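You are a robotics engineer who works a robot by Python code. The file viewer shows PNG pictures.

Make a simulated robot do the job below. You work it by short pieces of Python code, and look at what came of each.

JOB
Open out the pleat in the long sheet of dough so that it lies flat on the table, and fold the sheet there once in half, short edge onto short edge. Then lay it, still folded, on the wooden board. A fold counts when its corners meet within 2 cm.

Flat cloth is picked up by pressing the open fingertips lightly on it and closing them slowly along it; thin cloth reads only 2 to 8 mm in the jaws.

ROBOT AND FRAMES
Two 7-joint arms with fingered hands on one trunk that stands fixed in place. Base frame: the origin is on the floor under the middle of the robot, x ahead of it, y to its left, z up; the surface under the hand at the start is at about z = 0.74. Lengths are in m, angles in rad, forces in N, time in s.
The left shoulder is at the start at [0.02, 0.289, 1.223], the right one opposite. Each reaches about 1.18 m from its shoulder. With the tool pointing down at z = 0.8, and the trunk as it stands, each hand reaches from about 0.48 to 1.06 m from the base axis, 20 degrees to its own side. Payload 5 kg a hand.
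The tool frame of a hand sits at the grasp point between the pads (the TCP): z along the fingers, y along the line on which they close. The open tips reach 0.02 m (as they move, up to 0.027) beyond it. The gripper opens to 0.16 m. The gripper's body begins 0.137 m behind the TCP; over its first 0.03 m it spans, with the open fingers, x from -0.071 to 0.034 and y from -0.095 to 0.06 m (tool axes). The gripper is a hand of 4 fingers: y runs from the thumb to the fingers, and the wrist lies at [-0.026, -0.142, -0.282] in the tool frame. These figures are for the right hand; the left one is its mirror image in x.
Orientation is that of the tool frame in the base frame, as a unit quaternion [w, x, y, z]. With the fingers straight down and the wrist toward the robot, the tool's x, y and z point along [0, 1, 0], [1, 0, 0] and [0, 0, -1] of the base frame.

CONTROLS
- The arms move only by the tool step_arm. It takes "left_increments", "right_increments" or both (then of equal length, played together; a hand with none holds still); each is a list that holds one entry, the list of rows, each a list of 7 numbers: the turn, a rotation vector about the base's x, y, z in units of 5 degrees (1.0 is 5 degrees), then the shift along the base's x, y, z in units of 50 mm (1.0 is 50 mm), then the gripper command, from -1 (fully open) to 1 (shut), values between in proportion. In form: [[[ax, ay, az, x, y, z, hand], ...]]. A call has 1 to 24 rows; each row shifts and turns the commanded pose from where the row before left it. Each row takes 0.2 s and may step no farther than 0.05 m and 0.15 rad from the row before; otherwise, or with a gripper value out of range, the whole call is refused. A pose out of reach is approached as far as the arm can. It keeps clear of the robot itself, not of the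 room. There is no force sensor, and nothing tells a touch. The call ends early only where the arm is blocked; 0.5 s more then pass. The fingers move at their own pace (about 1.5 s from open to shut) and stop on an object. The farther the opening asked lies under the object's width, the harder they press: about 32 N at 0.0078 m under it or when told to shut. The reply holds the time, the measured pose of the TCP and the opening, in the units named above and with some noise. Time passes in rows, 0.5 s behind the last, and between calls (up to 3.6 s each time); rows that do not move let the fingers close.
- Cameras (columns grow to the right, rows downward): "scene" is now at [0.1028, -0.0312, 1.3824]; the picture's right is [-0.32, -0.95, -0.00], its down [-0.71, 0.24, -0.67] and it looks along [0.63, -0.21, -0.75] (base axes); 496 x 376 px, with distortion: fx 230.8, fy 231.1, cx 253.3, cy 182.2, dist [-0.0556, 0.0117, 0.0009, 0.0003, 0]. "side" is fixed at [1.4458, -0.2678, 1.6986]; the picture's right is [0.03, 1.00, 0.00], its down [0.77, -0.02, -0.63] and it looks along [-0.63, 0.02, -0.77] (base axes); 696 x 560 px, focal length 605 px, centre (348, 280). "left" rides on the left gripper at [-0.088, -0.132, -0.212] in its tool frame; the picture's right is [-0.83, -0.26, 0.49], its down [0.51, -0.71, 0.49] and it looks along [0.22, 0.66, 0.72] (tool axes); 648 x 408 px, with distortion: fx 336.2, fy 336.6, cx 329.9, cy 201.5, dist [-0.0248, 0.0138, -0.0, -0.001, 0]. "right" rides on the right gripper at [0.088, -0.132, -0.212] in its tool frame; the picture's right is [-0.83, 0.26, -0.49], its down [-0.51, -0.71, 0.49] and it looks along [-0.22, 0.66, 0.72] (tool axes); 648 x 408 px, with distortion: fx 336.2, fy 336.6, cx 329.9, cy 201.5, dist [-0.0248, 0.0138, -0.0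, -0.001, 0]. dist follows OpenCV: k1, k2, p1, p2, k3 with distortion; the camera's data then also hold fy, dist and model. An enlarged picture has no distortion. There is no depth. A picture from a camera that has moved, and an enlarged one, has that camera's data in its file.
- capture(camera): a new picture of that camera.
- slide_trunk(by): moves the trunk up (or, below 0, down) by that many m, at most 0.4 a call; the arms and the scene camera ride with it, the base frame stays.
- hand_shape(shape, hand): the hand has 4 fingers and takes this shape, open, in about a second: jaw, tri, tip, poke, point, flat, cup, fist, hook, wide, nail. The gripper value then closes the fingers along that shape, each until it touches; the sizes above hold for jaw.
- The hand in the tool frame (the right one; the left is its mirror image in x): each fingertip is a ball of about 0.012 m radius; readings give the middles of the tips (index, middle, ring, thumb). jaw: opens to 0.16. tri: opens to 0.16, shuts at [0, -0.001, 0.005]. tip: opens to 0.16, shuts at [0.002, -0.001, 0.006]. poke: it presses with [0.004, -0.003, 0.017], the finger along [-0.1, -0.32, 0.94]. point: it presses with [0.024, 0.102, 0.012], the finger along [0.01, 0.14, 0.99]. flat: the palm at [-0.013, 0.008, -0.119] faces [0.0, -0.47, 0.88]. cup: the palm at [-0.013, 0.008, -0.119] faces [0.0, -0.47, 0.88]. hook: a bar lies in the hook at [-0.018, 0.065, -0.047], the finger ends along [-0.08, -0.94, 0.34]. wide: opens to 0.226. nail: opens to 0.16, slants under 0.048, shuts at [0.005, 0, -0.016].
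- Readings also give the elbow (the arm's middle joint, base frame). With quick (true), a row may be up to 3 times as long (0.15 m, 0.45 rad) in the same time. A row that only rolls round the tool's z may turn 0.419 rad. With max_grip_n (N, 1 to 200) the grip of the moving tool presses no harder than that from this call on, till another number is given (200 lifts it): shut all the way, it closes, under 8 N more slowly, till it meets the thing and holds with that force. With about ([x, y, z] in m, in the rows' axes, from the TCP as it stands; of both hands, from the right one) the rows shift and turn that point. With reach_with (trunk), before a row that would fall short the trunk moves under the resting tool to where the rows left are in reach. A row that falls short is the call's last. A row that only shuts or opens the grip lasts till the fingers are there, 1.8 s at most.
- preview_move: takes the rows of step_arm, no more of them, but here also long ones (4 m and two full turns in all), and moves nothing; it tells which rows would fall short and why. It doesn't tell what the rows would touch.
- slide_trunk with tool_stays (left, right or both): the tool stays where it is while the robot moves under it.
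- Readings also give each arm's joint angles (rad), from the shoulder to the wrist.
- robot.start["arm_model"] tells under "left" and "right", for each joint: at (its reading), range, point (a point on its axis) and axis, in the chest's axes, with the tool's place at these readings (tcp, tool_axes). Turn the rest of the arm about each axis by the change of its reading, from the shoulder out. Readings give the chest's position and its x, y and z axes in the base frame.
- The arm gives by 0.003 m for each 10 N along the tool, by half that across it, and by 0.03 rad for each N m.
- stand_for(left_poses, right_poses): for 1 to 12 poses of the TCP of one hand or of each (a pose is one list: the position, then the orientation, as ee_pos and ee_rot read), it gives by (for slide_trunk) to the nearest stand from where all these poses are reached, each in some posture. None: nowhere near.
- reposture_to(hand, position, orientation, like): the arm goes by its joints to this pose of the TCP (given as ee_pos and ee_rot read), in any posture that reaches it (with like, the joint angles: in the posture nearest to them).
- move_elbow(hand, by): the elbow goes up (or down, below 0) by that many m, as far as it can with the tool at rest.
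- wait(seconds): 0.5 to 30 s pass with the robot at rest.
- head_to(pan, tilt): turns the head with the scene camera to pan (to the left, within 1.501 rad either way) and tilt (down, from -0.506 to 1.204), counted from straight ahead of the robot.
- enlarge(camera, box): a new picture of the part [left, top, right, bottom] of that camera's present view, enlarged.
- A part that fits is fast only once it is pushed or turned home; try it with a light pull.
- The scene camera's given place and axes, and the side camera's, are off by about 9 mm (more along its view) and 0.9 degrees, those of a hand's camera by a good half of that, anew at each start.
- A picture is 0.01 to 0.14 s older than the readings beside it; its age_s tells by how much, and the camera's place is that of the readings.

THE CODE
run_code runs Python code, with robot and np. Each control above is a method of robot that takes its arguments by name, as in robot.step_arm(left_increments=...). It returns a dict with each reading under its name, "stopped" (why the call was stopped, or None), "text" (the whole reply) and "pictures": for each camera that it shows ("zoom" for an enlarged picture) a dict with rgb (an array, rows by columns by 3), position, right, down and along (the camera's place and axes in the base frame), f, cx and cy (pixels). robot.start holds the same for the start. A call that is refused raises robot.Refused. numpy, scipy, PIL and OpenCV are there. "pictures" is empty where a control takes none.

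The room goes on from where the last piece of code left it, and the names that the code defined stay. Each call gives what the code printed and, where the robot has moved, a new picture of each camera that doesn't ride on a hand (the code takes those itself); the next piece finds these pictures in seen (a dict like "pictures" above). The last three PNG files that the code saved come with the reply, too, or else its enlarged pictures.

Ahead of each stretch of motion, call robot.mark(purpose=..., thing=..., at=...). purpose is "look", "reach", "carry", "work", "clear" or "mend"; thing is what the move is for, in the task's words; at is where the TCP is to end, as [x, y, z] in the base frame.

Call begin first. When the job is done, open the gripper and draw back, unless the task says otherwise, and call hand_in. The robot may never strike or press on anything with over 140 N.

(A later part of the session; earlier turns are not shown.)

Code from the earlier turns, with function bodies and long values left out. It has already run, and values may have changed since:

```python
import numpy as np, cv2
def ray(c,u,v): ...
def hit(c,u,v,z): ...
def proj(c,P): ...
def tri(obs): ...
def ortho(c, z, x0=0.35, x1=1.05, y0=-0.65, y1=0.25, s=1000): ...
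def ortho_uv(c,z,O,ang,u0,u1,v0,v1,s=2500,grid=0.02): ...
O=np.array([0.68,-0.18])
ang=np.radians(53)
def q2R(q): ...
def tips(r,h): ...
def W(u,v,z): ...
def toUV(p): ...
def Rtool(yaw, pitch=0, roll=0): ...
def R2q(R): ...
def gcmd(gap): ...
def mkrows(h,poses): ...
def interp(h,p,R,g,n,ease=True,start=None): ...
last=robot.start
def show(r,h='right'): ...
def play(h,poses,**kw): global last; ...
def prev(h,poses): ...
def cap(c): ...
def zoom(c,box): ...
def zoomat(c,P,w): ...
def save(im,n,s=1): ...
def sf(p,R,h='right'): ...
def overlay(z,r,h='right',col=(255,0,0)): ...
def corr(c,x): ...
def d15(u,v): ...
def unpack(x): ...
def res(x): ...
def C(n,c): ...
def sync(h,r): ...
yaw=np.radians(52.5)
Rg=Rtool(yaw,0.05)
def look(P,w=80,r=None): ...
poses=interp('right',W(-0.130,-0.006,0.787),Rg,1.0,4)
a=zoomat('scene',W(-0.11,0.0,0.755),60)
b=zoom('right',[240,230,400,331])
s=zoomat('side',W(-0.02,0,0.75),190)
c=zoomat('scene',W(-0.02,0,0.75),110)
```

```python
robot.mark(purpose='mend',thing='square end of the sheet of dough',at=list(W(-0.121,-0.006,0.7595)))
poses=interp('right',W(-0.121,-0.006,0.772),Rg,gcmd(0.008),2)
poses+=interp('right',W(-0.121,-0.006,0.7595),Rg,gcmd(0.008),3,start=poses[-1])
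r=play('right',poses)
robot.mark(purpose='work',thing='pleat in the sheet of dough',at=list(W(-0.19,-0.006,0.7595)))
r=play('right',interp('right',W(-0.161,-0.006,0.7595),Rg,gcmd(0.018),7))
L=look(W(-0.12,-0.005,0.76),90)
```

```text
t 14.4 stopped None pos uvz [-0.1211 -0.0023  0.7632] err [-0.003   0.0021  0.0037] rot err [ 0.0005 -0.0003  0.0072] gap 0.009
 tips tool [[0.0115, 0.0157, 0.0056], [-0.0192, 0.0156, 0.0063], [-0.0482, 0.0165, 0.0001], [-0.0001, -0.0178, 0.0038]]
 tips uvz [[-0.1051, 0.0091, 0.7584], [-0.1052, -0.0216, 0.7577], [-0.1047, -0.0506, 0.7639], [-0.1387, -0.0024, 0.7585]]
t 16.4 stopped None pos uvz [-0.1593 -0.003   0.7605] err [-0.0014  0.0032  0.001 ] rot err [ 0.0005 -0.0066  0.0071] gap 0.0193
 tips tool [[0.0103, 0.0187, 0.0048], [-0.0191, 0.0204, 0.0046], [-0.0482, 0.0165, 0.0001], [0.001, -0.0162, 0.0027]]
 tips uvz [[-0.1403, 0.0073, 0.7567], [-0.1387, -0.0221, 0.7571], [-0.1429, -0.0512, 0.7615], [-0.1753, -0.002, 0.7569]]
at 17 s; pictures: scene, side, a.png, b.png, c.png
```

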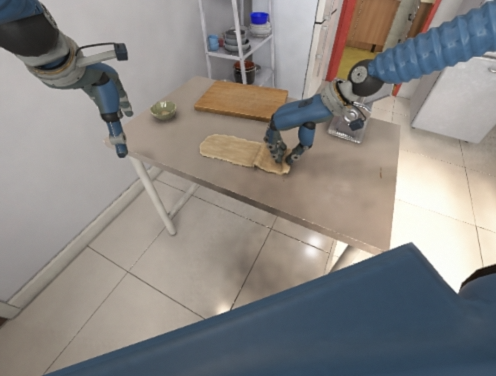

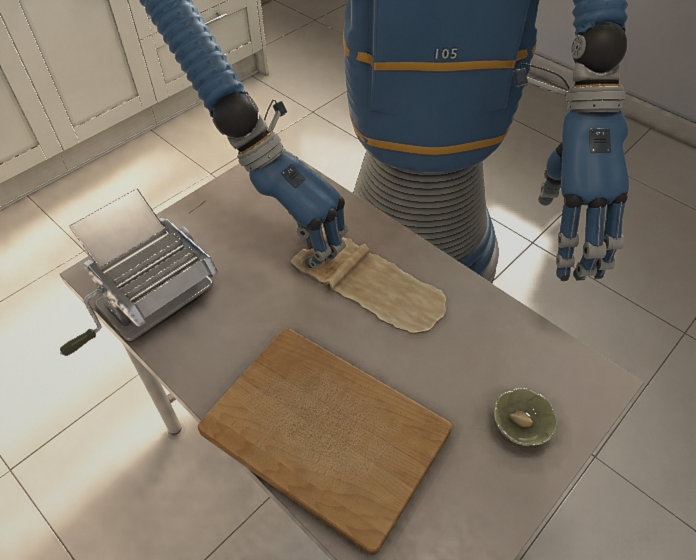

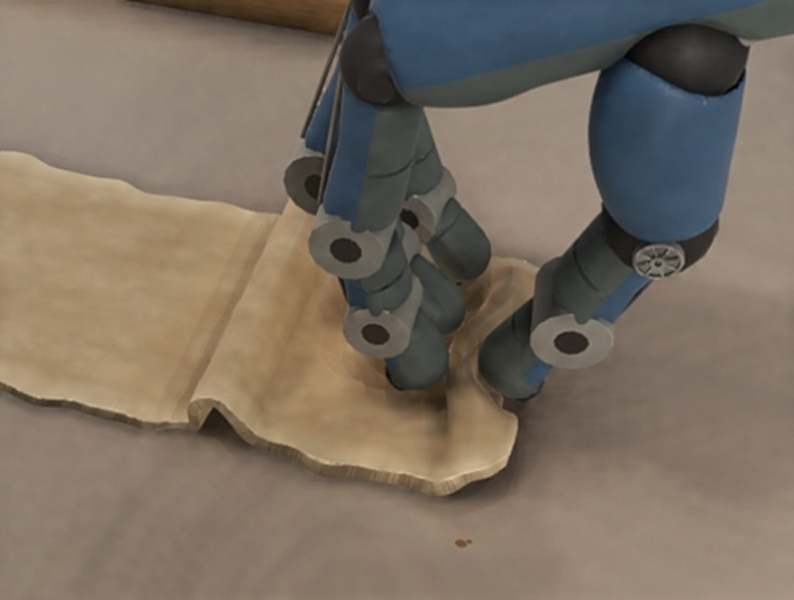

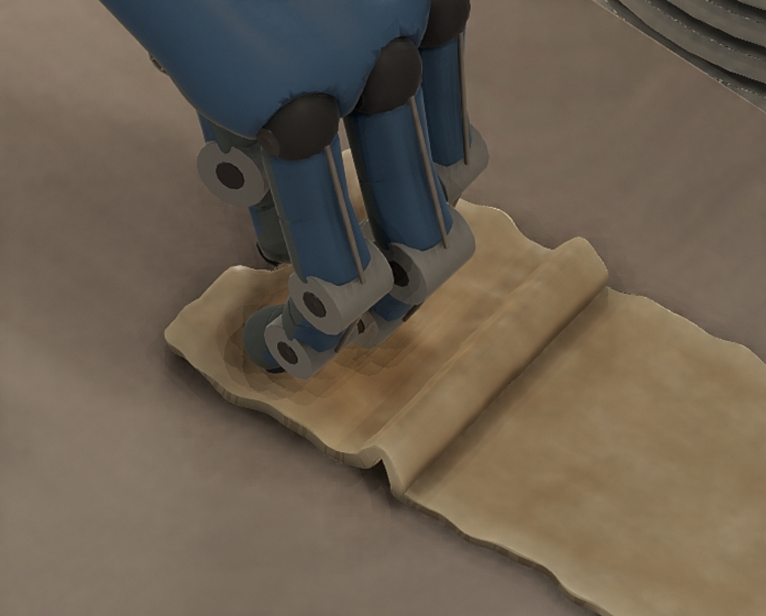

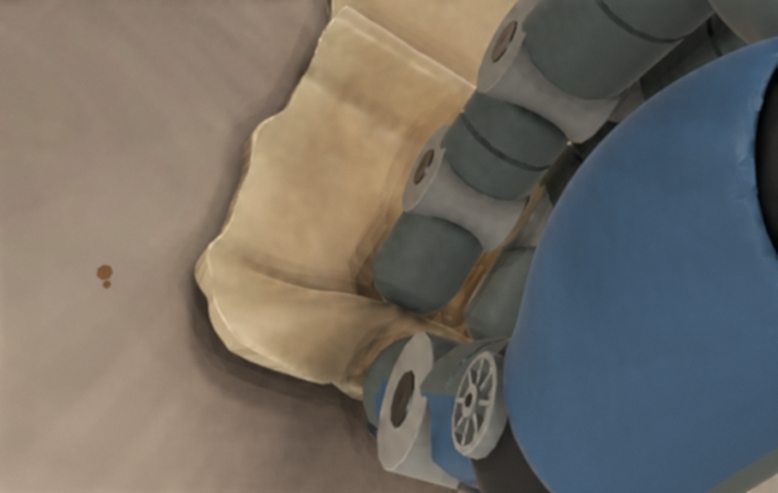

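```python
r=play('right',interp('right',W(-0.194,-0.007,0.7592),Rg,gcmd(0.034),7))
L=look(W(-0.14,-0.005,0.76),90)
def orthos(z=0.749,u0=-0.26,u1=0.18,v0=-0.09,v1=0.08,cams=('side','scene'),n='c.png',s=2500):
    ims=[];ctr=W((u0+u1)/2,(v0+v1)/2,z)
    for cn in cams:
        p=zoomat(cn,ctr,(u1-u0)*(480 if cn=='side' else 300)) if cn in('side','scene') else cap(cn)
        ims.append(ortho_uv(C(cn,p),z,O,ang,u0,u1,v0,v1,s=s))
    save(np.vstack(ims),n)
orthos()
```

```text
t 18.6 stopped None pos uvz [-0.192  -0.0047  0.762 ] err [-0.0006  0.0029  0.0028] rot err [-0.0013  0.0004  0.0047] gap 0.0381
 tips tool [[0.0114, 0.0296, 0.0055], [-0.0184, 0.03, 0.0058], [-0.0489, 0.0298, 0.0004], [-0.0008, -0.032, 0.0039]]
 tips uvz [[-0.1622, 0.0066, 0.7579], [-0.1619, -0.0232, 0.7577], [-0.1624, -0.0537, 0.7631], [-0.2238, -0.0054, 0.7565]]
at 19 s; pictures: scene, side, a.png, b.png, c.png
```

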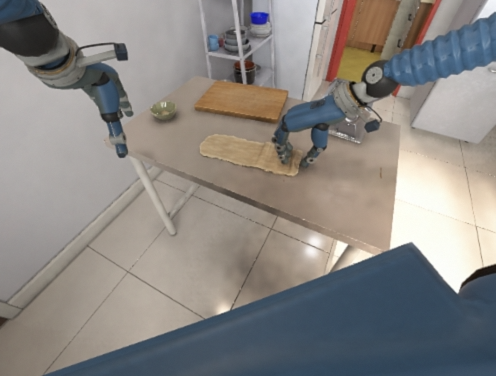

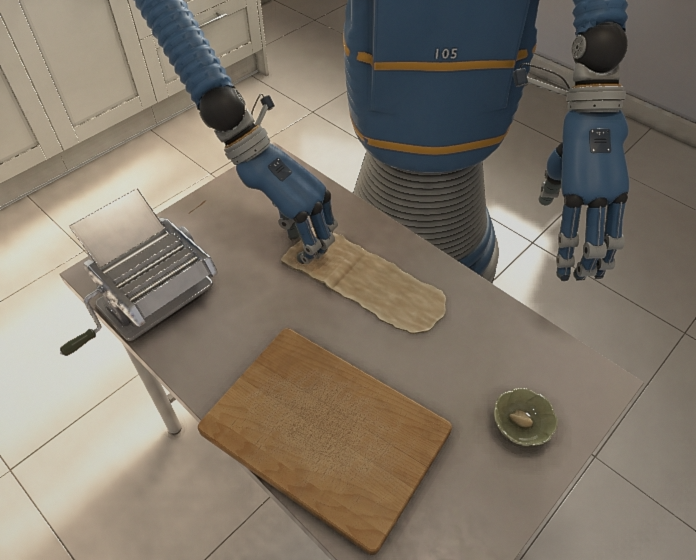

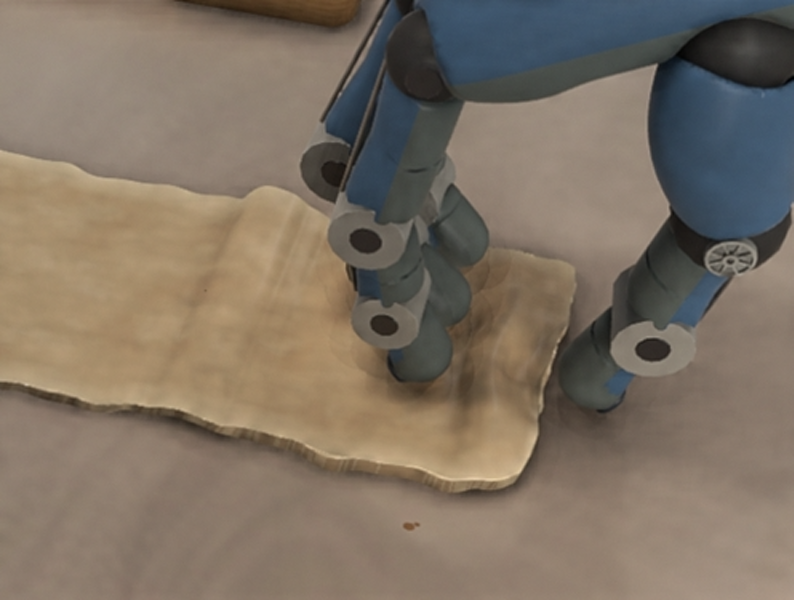

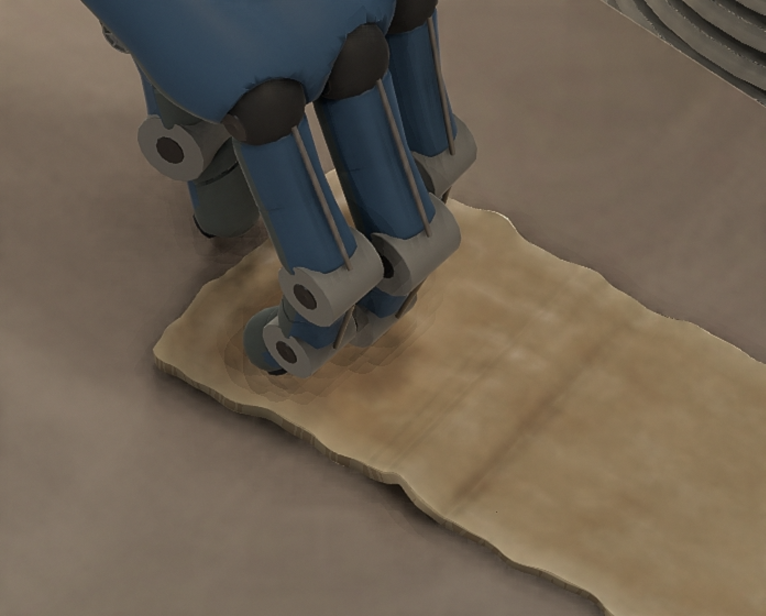

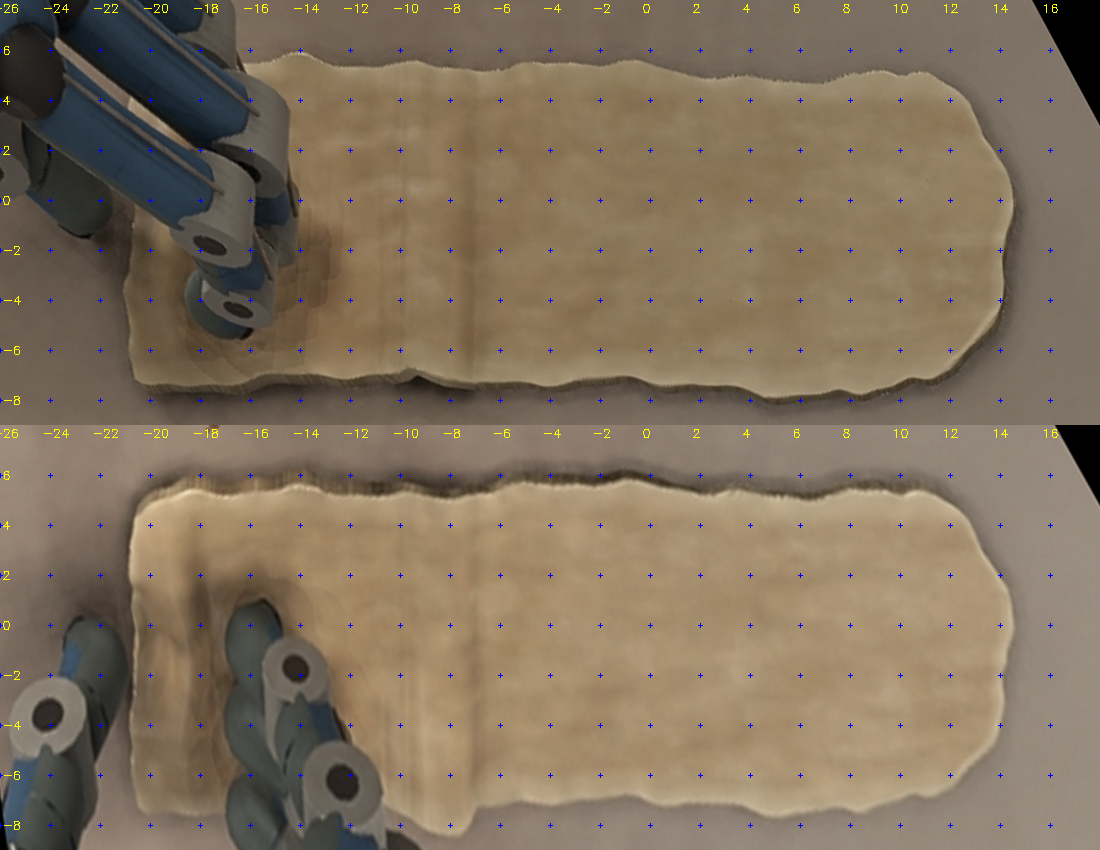

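```python
r=play('right',interp('right',W(-0.202,-0.009,0.7595),Rg,gcmd(0.034),3))
L=look(W(-0.14,-0.005,0.76),90)
orthos()
```

```text
t 19.9 stopped None pos uvz [-0.1993 -0.0076  0.7619] err [0.0005 0.003  0.0024] rot err [-0.0013  0.0004  0.0047] gap 0.0347
 tips tool [[0.0116, 0.0293, 0.0059], [-0.019, 0.0287, 0.0058], [-0.0489, 0.0298, 0.0004], [0.0004, -0.0302, 0.0043]]
 tips uvz [[-0.1697, 0.0039, 0.7574], [-0.1704, -0.0267, 0.7575], [-0.1697, -0.0566, 0.763], [-0.2292, -0.007, 0.7561]]
at 20 s; pictures: scene, side, a.png, b.png, c.png
```

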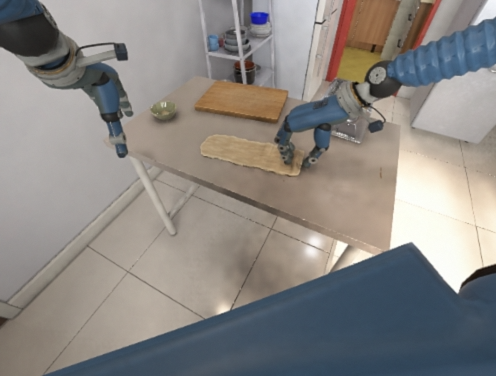

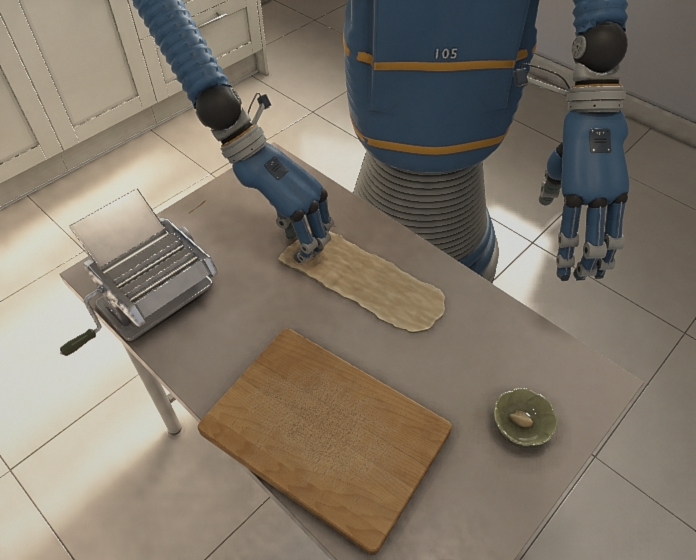

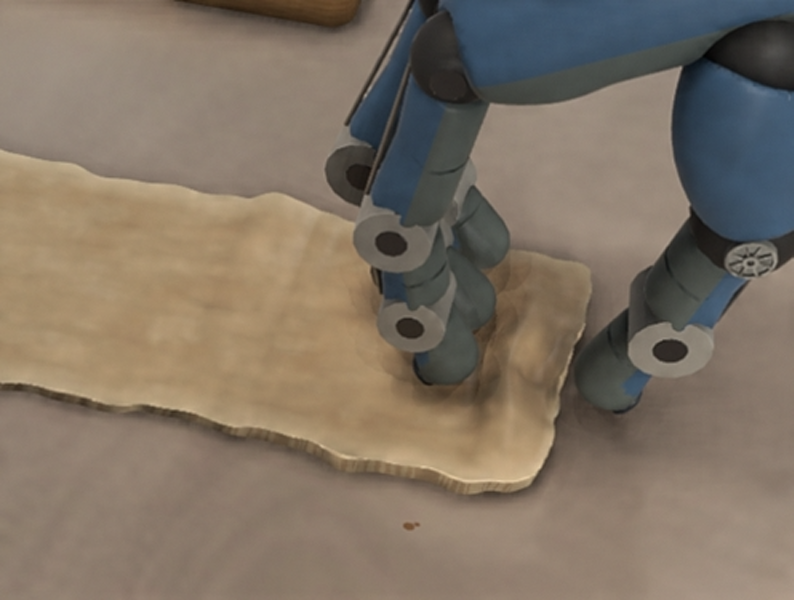

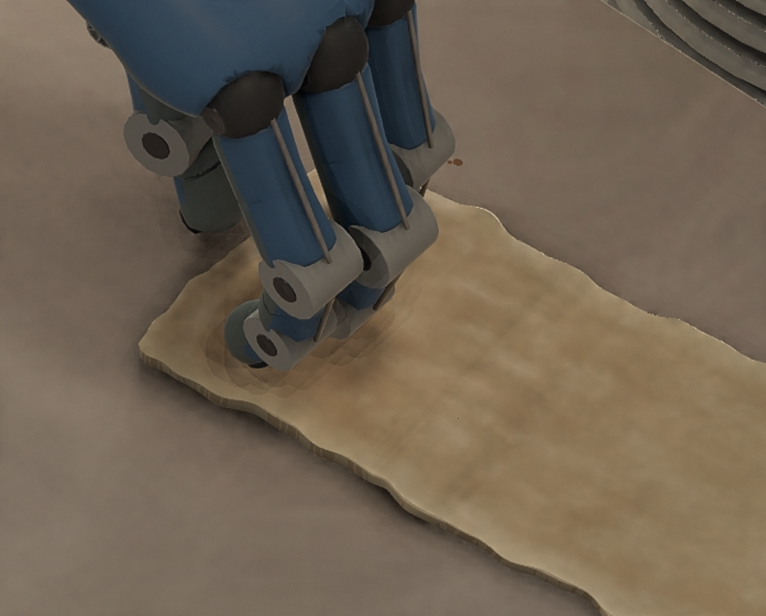

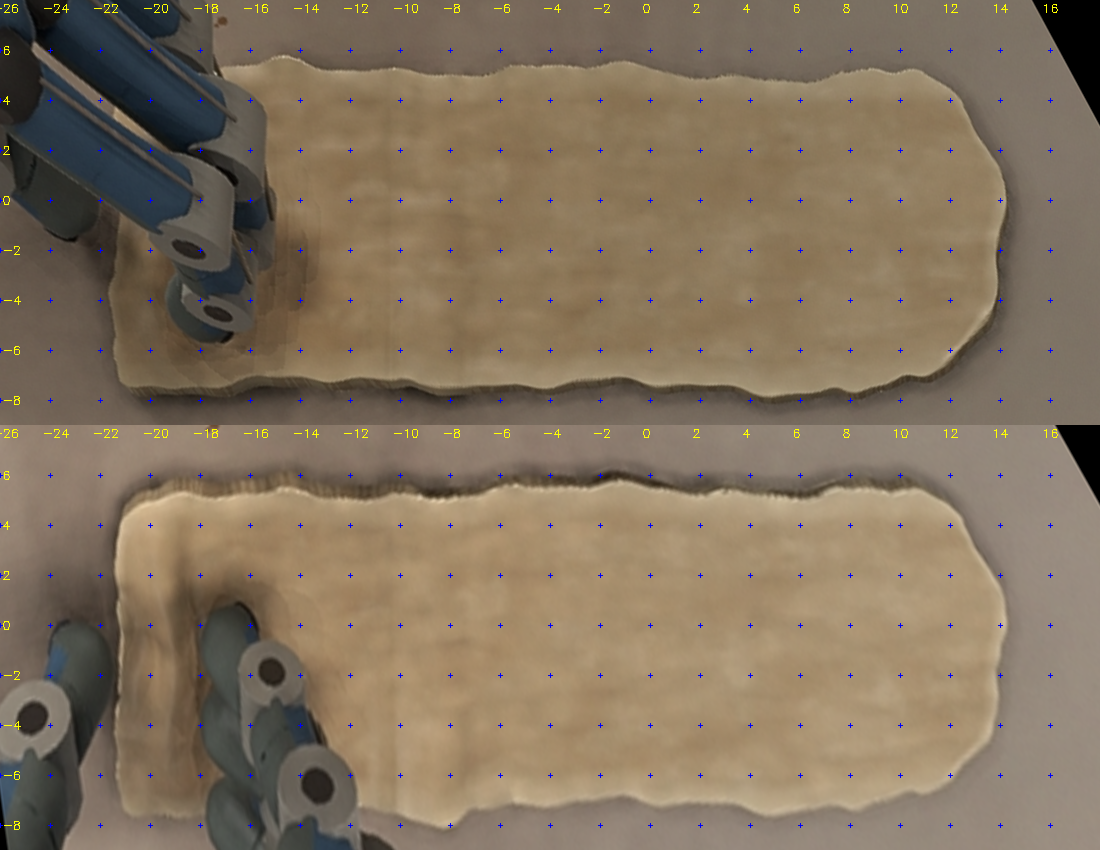

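```python
a=zoomat('scene',W(-0.19,-0.01,0.752),55);save(a,'a.png',2)
b=zoom('right',[230,220,390,321]);save(b,'b.png',1.5)
c=zoomat('side',W(-0.19,-0.02,0.752),90);save(c,'c.png',1.3)
```

```text
at 20 s; pictures: a.png, b.png, c.png
```

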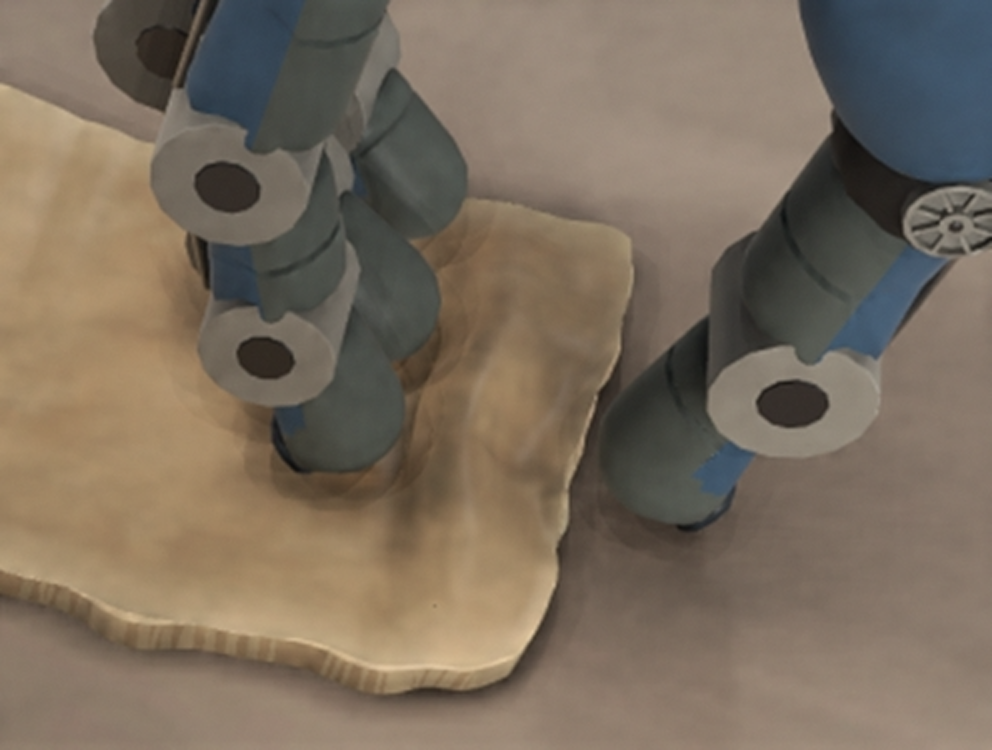

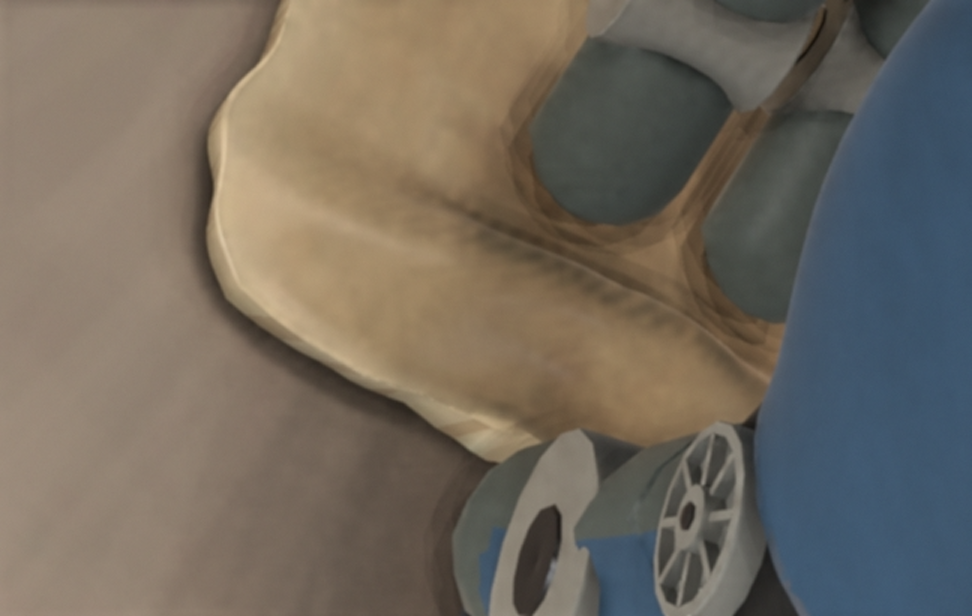

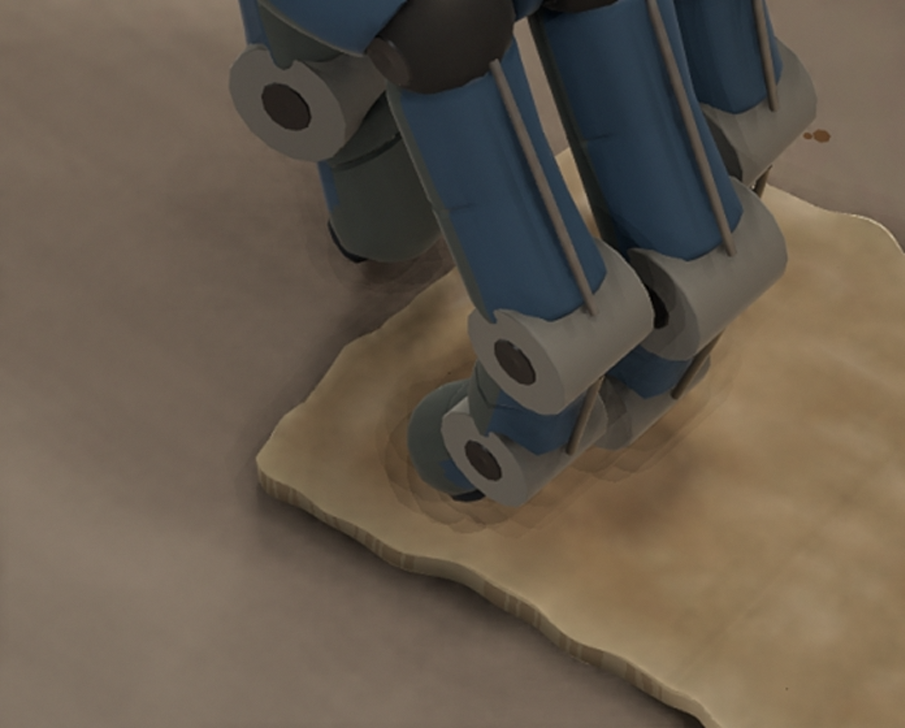

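```python
robot.mark(purpose='mend',thing='crease at the end of the sheet of dough',at=list(W(-0.224,-0.007,0.760)))
g=gcmd(0.034);R0g=Rtool(yaw,0.0)
poses=[(W(-0.202,-0.009,0.770),Rg,g),(W(-0.210,-0.008,0.776),Rg,g),(W(-0.222,-0.007,0.775),R0g,g),(W(-0.224,-0.007,0.767),R0g,g),(W(-0.225,-0.007,0.7605),R0g,g),(W(-0.225,-0.007,0.760),R0g,g)]
r=play('right',poses)
Rm=Rtool(np.radians(53),0.01)
robot.mark(purpose='reach',thing='middle of the sheet of dough',at=list(W(-0.0375,-0.007,0.762)))
poses=[(W(-0.224,-0.007,0.772),R0g,g),(W(-0.215,-0.007,0.790),R0g,g)]
poses+=interp('right',W(-0.045,-0.007,0.80),Rm,gcmd(0.07),6,start=poses[-1])
r=play('right',poses)
a=zoomat('scene',W(-0.04,-0.01,0.76),135);save(a,'a.png',2)
b=zoomat('side',W(-0.04,-0.01,0.76),210);save(b,'b.png',1.3)
orthos(cams=('side','scene','right'))
```

```text
t 21.6 stopped None pos uvz [-0.2235 -0.0043  0.7623] err [-0.0013  0.0028  0.0023] rot err [ 0.0044 -0.0057  0.0028] gap 0.0356
 tips tool [[0.0116, 0.0293, 0.0059], [-0.019, 0.0287, 0.0058], [-0.0489, 0.0298, 0.0004], [0.0, -0.0302, 0.006]]
 tips uvz [[-0.1941, 0.0071, 0.7566], [-0.1949, -0.0235, 0.7567], [-0.194, -0.0534, 0.7622], [-0.2537, -0.0041, 0.7561]]
t 23.7 stopped None pos uvz [-0.044  -0.0032  0.8009] err [-0.0024  0.0031  0.0009] rot err [-0.0074  0.0016  0.0029] gap 0.0672
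 tips tool [[0.0116, 0.0477, 0.0071], [-0.0189, 0.0472, 0.007], [-0.0486, 0.0482, 0.0004], [-0.0005, -0.0491, 0.0046]]
 tips uvz [[0.0037, 0.0085, 0.7939], [0.0033, -0.022, 0.7941], [0.0043, -0.0517, 0.8008], [-0.0931, -0.0039, 0.7961]]
at 24 s; pictures: scene, side, a.png, b.png, c.png
```

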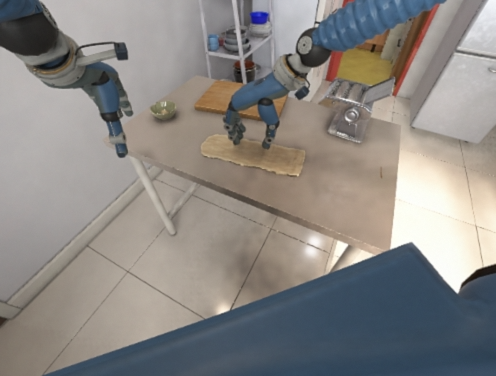

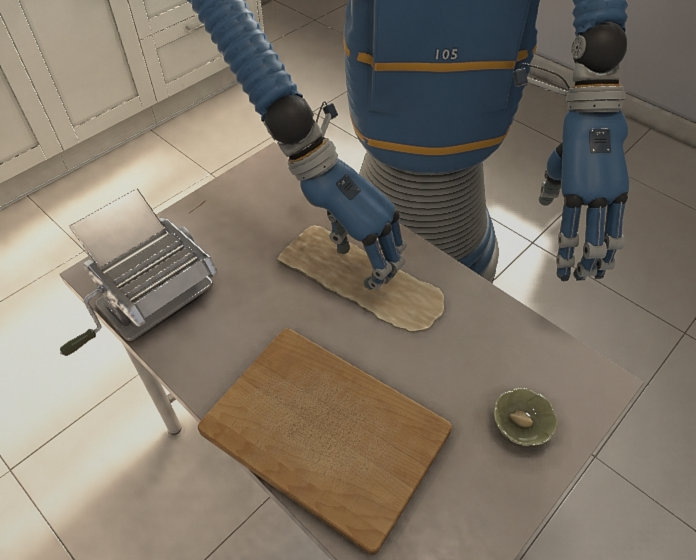

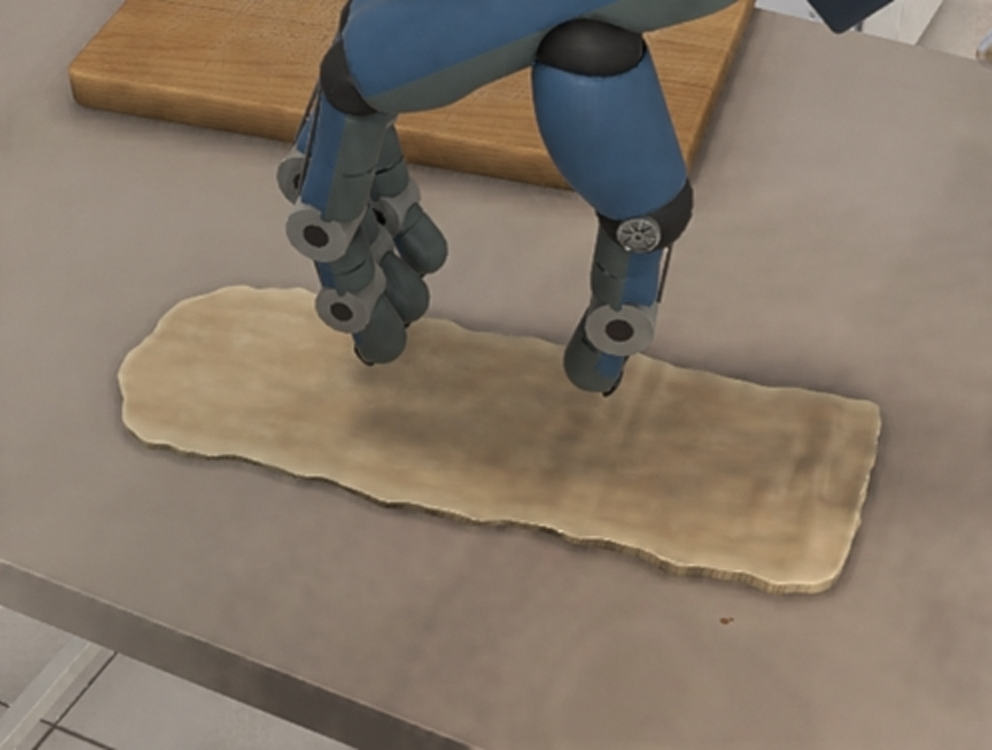

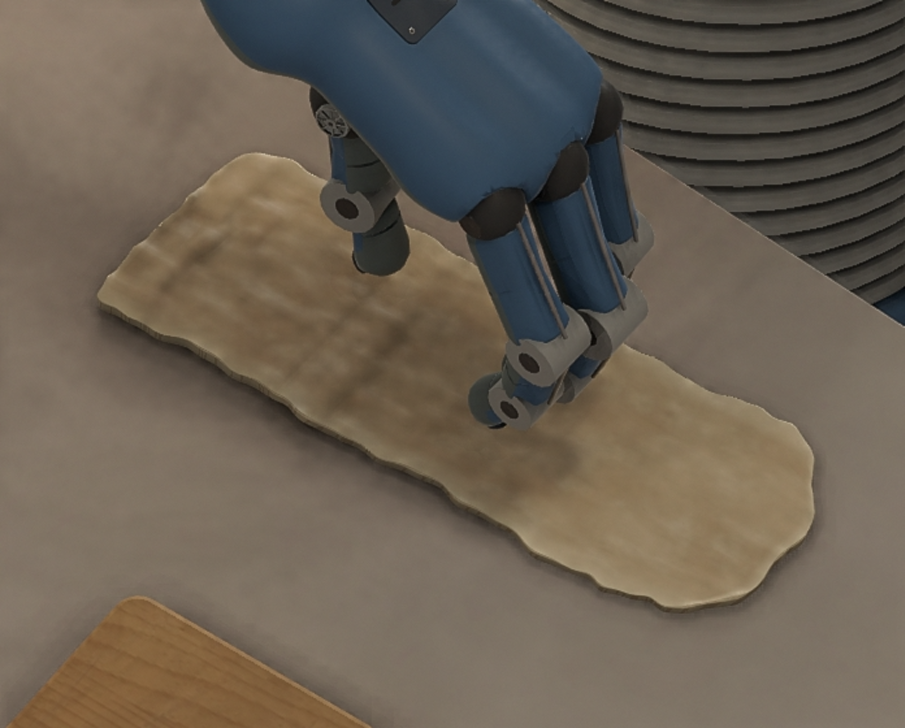

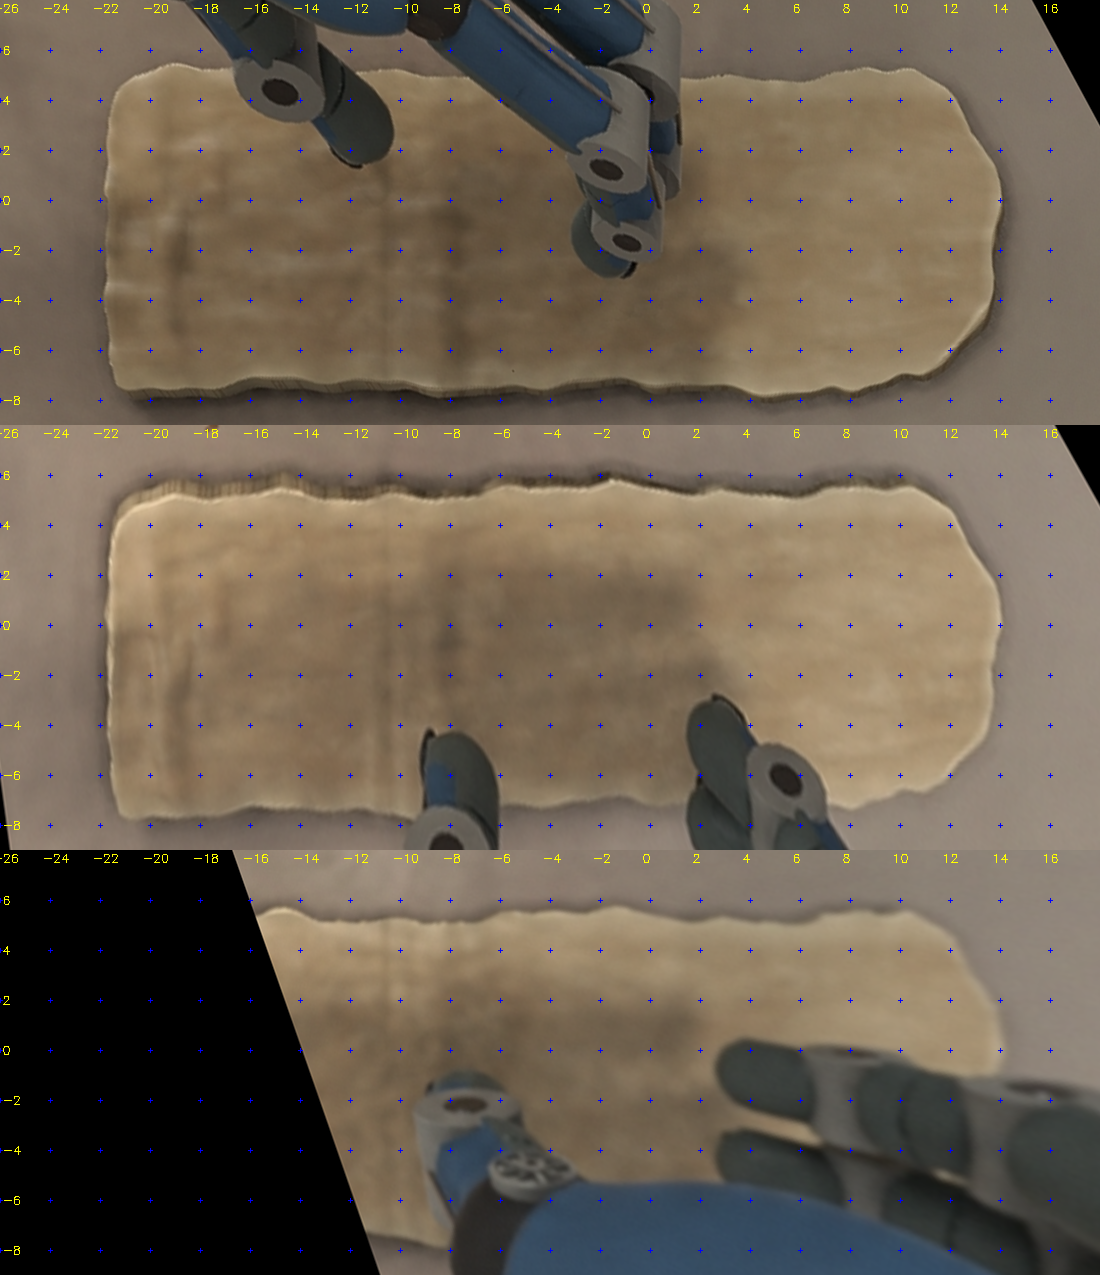

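```python
Rm=Rtool(np.radians(53),0.025);g=gcmd(0.07)
robot.mark(purpose='reach',thing='middle of the sheet of dough',at=list(W(-0.0395,-0.010,0.760)))
poses=[(W(-0.041,-0.009,0.785),Rm,g),(W(-0.0395,-0.010,0.772),Rm,g),(W(-0.0395,-0.010,0.764),Rm,g),(W(-0.0395,-0.010,0.760),Rm,g)]
r=play('right',poses)
robot.mark(purpose='work',thing='fold in the middle of the sheet of dough',at=list(W(-0.0395,-0.010,0.759)))
r=play('right',interp('right',W(-0.0395,-0.010,0.7595),Rm,gcmd(0.035),6,ease=False),max_grip_n=20)
a=zoomat('scene',W(-0.04,-0.01,0.76),90);save(a,'a.png',1.6)
b=zoomat('side',W(-0.04,-0.01,0.76),140);save(b,'b.png',1.1)
orthos(cams=('side','scene'))
```

```text
t 24.9 stopped None pos uvz [-0.0382 -0.0071  0.7625] err [-0.0015  0.0028  0.0025] rot err [-0.0055  0.0017  0.0029] gap 0.0673
 tips tool [[0.0116, 0.0477, 0.0071], [-0.0189, 0.0472, 0.007], [-0.0486, 0.0482, 0.0004], [-0.0005, -0.0479, 0.0033]]
 tips uvz [[0.0096, 0.0046, 0.7563], [0.0092, -0.0259, 0.7565], [0.0101, -0.0556, 0.7631], [-0.086, -0.0078, 0.7583]]
t 28.0 stopped None pos uvz [-0.038  -0.0072  0.761 ] err [-0.0013  0.0029  0.0015] rot err [ 0.0015 -0.0027  0.0029] gap 0.029
 tips tool [[0.0101, 0.0234, 0.0048], [-0.0186, 0.0258, 0.0047], [-0.0482, 0.0263, 0.0007], [0.0004, -0.0158, 0.0012]]
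 tips uvz [[-0.0145, 0.0029, 0.7568], [-0.012, -0.0258, 0.757], [-0.0116, -0.0554, 0.7611], [-0.0538, -0.0069, 0.7594]]
at 28 s; pictures: scene, side, a.png, b.png, c.png
```

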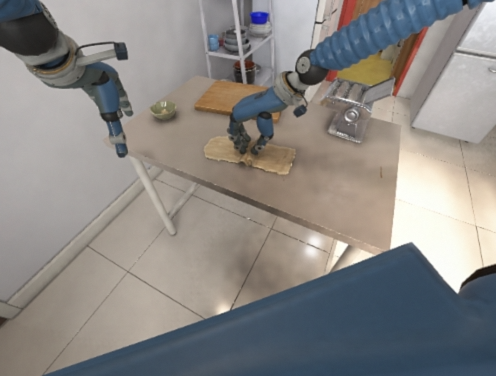

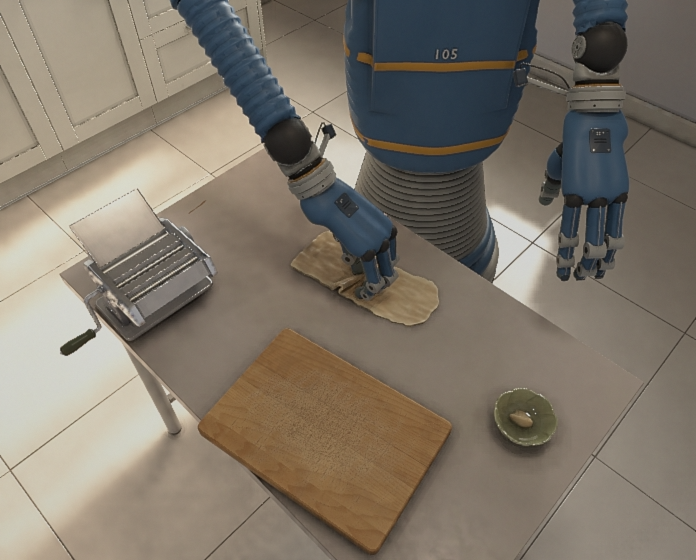

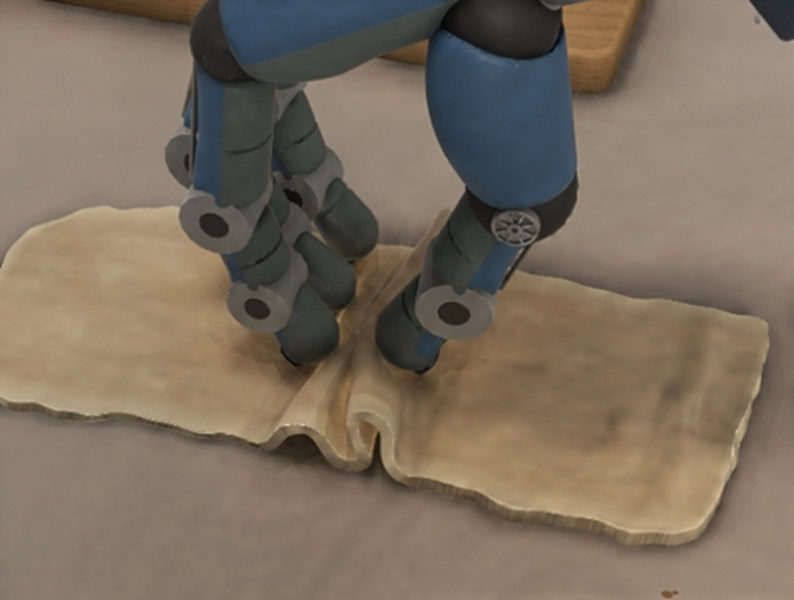

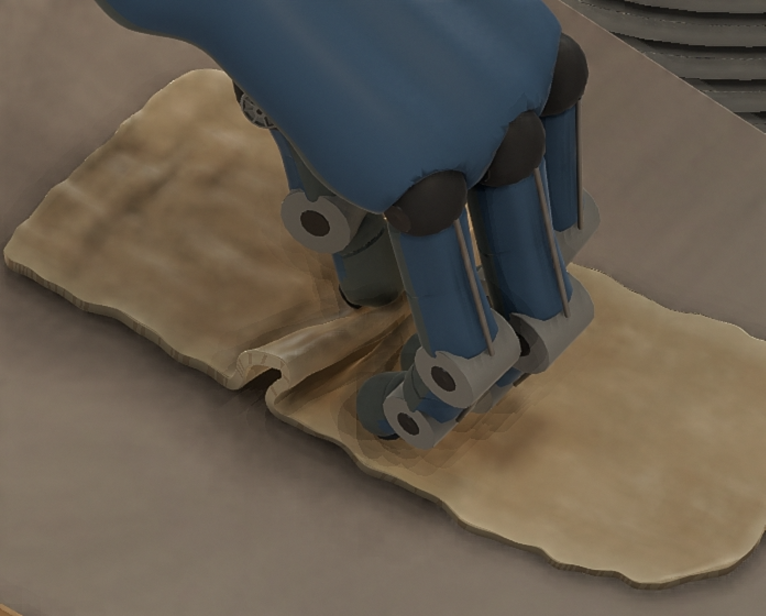

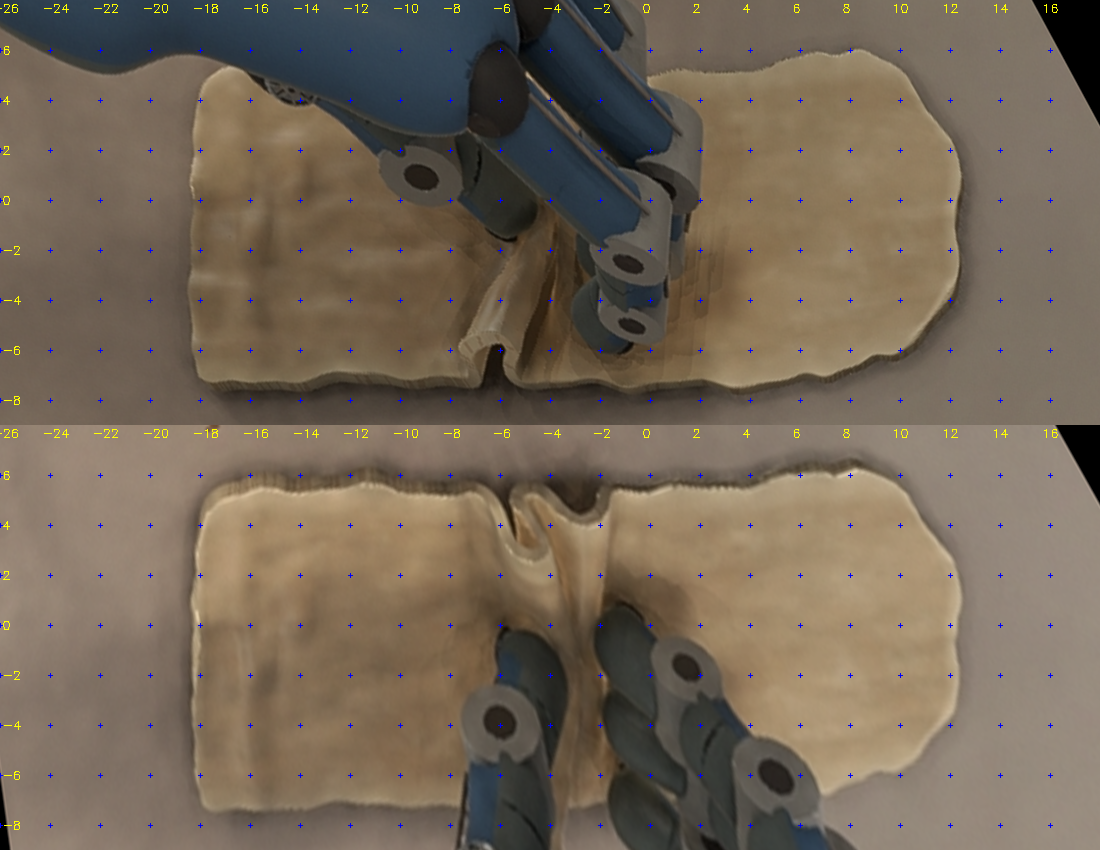

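```python
a=zoomat('scene',W(-0.04,-0.0,0.76),50);save(a,'a.png',2)
b=zoom('right',[200,190,420,329]);save(b,'b.png',1.5)
p=cap('left');print(proj(p,W(-0.04,0,0.76)));save(p,'c.png',1.4)
```

```text
[[803.8556 171.5576]]
at 28 s; pictures: a.png, b.png, c.png
```

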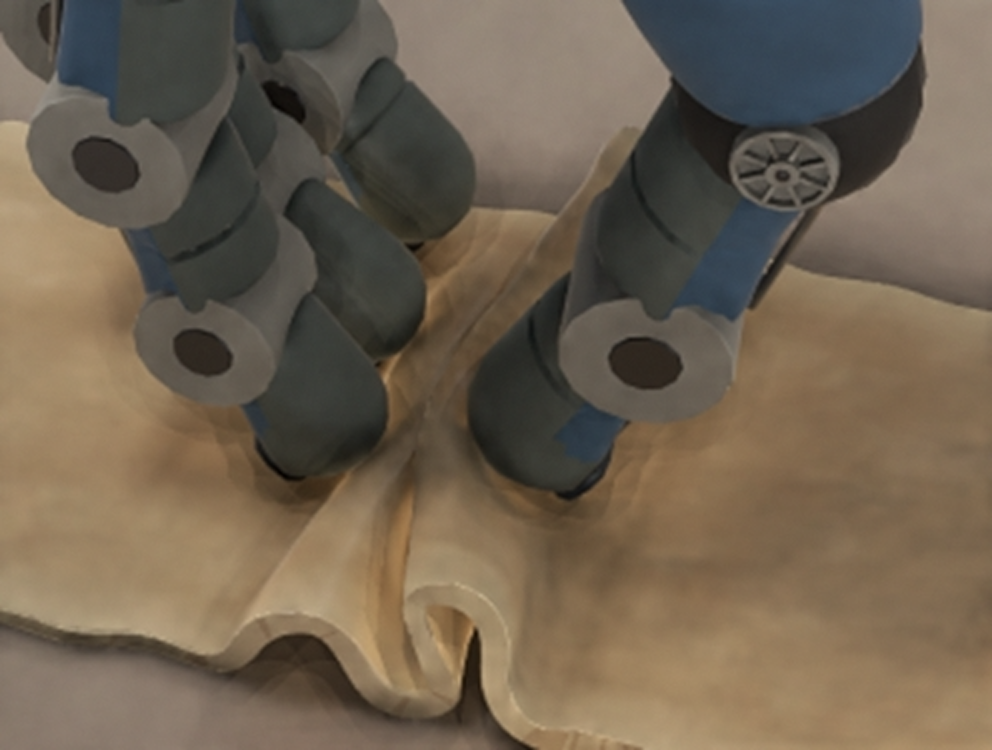

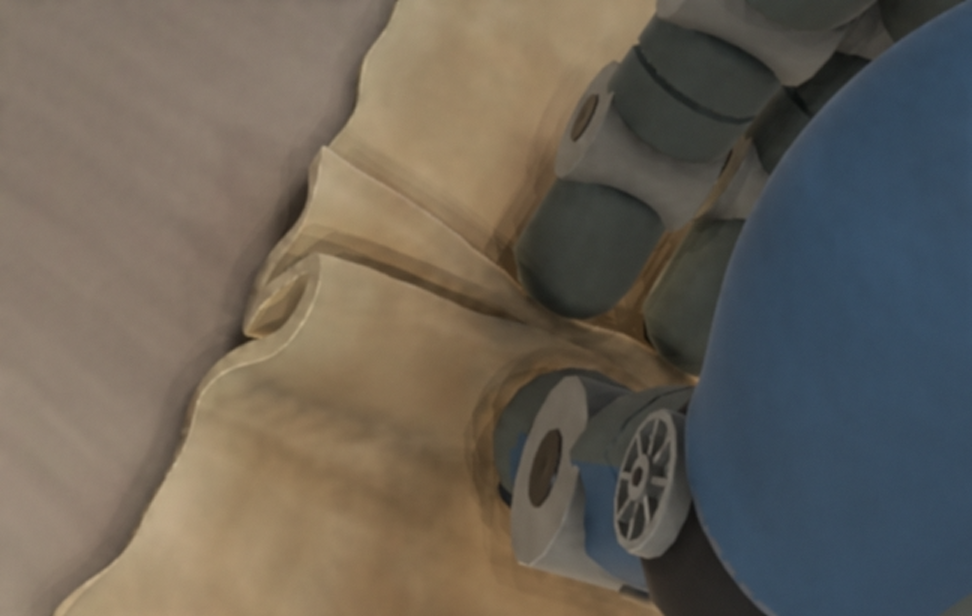

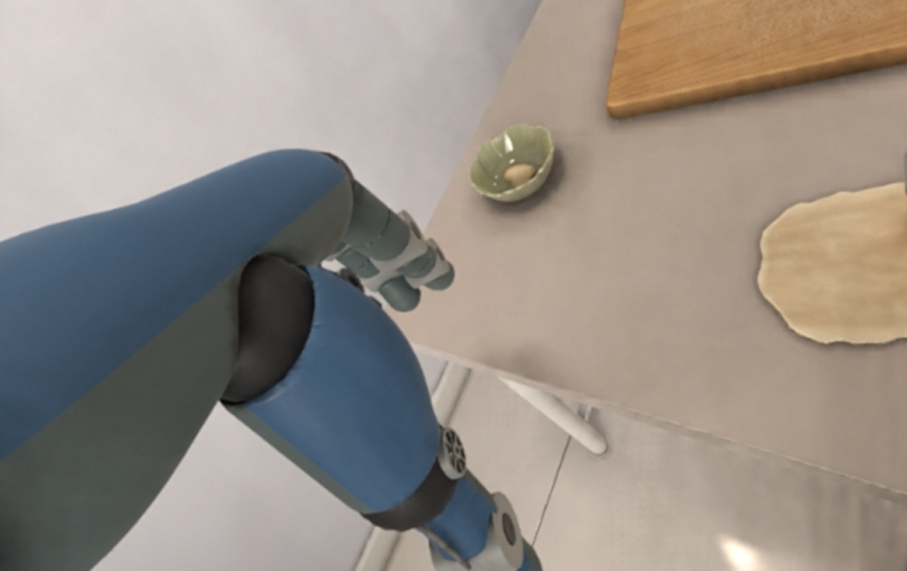

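```python
ca=C('scene',a);cb=C('right',b)
def d2(u,v): return ((u+0.5)/2-0.5,(v+0.5)/2-0.5)
curve=np.array([d2(*p) for p in [(405,600),(412,520),(415,450),(428,395),(455,350),(480,318),(510,280),(540,240),(580,185),(615,135)]])
from scipy.interpolate import interp1d
t=np.linspace(0,len(curve)-1,300);cv=interp1d(np.arange(len(curve)),curve,axis=0)(t)
for p in [(320,255),(400,282),(500,315),(560,322),(600,330),(650,350),(695,375)]:
    best=min(((sum(tri([(cb,*d15(*p)),(ca,*q)])[1]),tuple(q)) for q in cv))
    P,e=tri([(cb,*d15(*p)),(ca,*best[1])]);print(p,toUV(P),e)
print(last['text'])
```

```text
(320, 255) [-0.0463  0.0467  0.7636] [0.0003, 0.0003]
(400, 282) [-0.0415  0.0312  0.7605] [0.0, 0.0]
(500, 315) [-0.035   0.0105  0.7571] [0.0, 0.0]
(560, 322) [-0.0336  0.0009  0.7628] [0.0, 0.0]
(600, 330) [-0.0366 -0.0037  0.7713] [0.0, 0.0]
(650, 350) [-0.0447 -0.0077  0.7853] [0.0, 0.0]
(695, 375) [-0.0489 -0.0139  0.7917] [0.0, 0.0]
clock: 28.0
left_ee_pos: [0.6966, 0.1366, 0.9014]
left_ee_rot: [-0.001, 0.706, 0.708, 0.0]
left_finger_gap: 0.1596
left_shape: jaw
left_fingertips: [[-0.0105, 0.0907, 0.0042], [0.0186, 0.0919, 0.0058], [0.0481, 0.0932, 0.0004], [-0.0003, -0.0935, 0.0028]]
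left_joint angles: [2.693, -0.283, 0.075, 1.922, 0.531, -0.117, -0.241]
left_elbow: [0.235, 0.1626, 1.4616]
right_ee_pos: [0.6629, -0.2147, 0.761]
right_ee_rot: [0.005, 0.316, 0.949, 0.013]
right_finger_gap: 0.029
right_shape: jaw
right_fingertips: [[0.0101, 0.0234, 0.0048], [-0.0186, 0.0258, 0.0047], [-0.0482, 0.0263, 0.0007], [0.0004, -0.0158, 0.0012]]
right_joint angles: [2.251, 0.642, 0.466, 1.857, -0.604, -0.229, -0.654]
right_elbow: [0.3278, -0.5469, 1.299]
right joints allow a turn about the tool's z of: [1.222, -2.967]
trunk travel left (down, up): [-0.095, 0.595]
chest position: [0.0087, -0.0019, 1.0919]
chest axes: [[1.0, 0.0001, -0.0071], [-0.0001, 1.0, 0.0018], [0.0071, -0.0018, 1.0]]
head pan, tilt: [-0.323, 0.834]
at 28 s; pictures: none, as the robot has not moved
```

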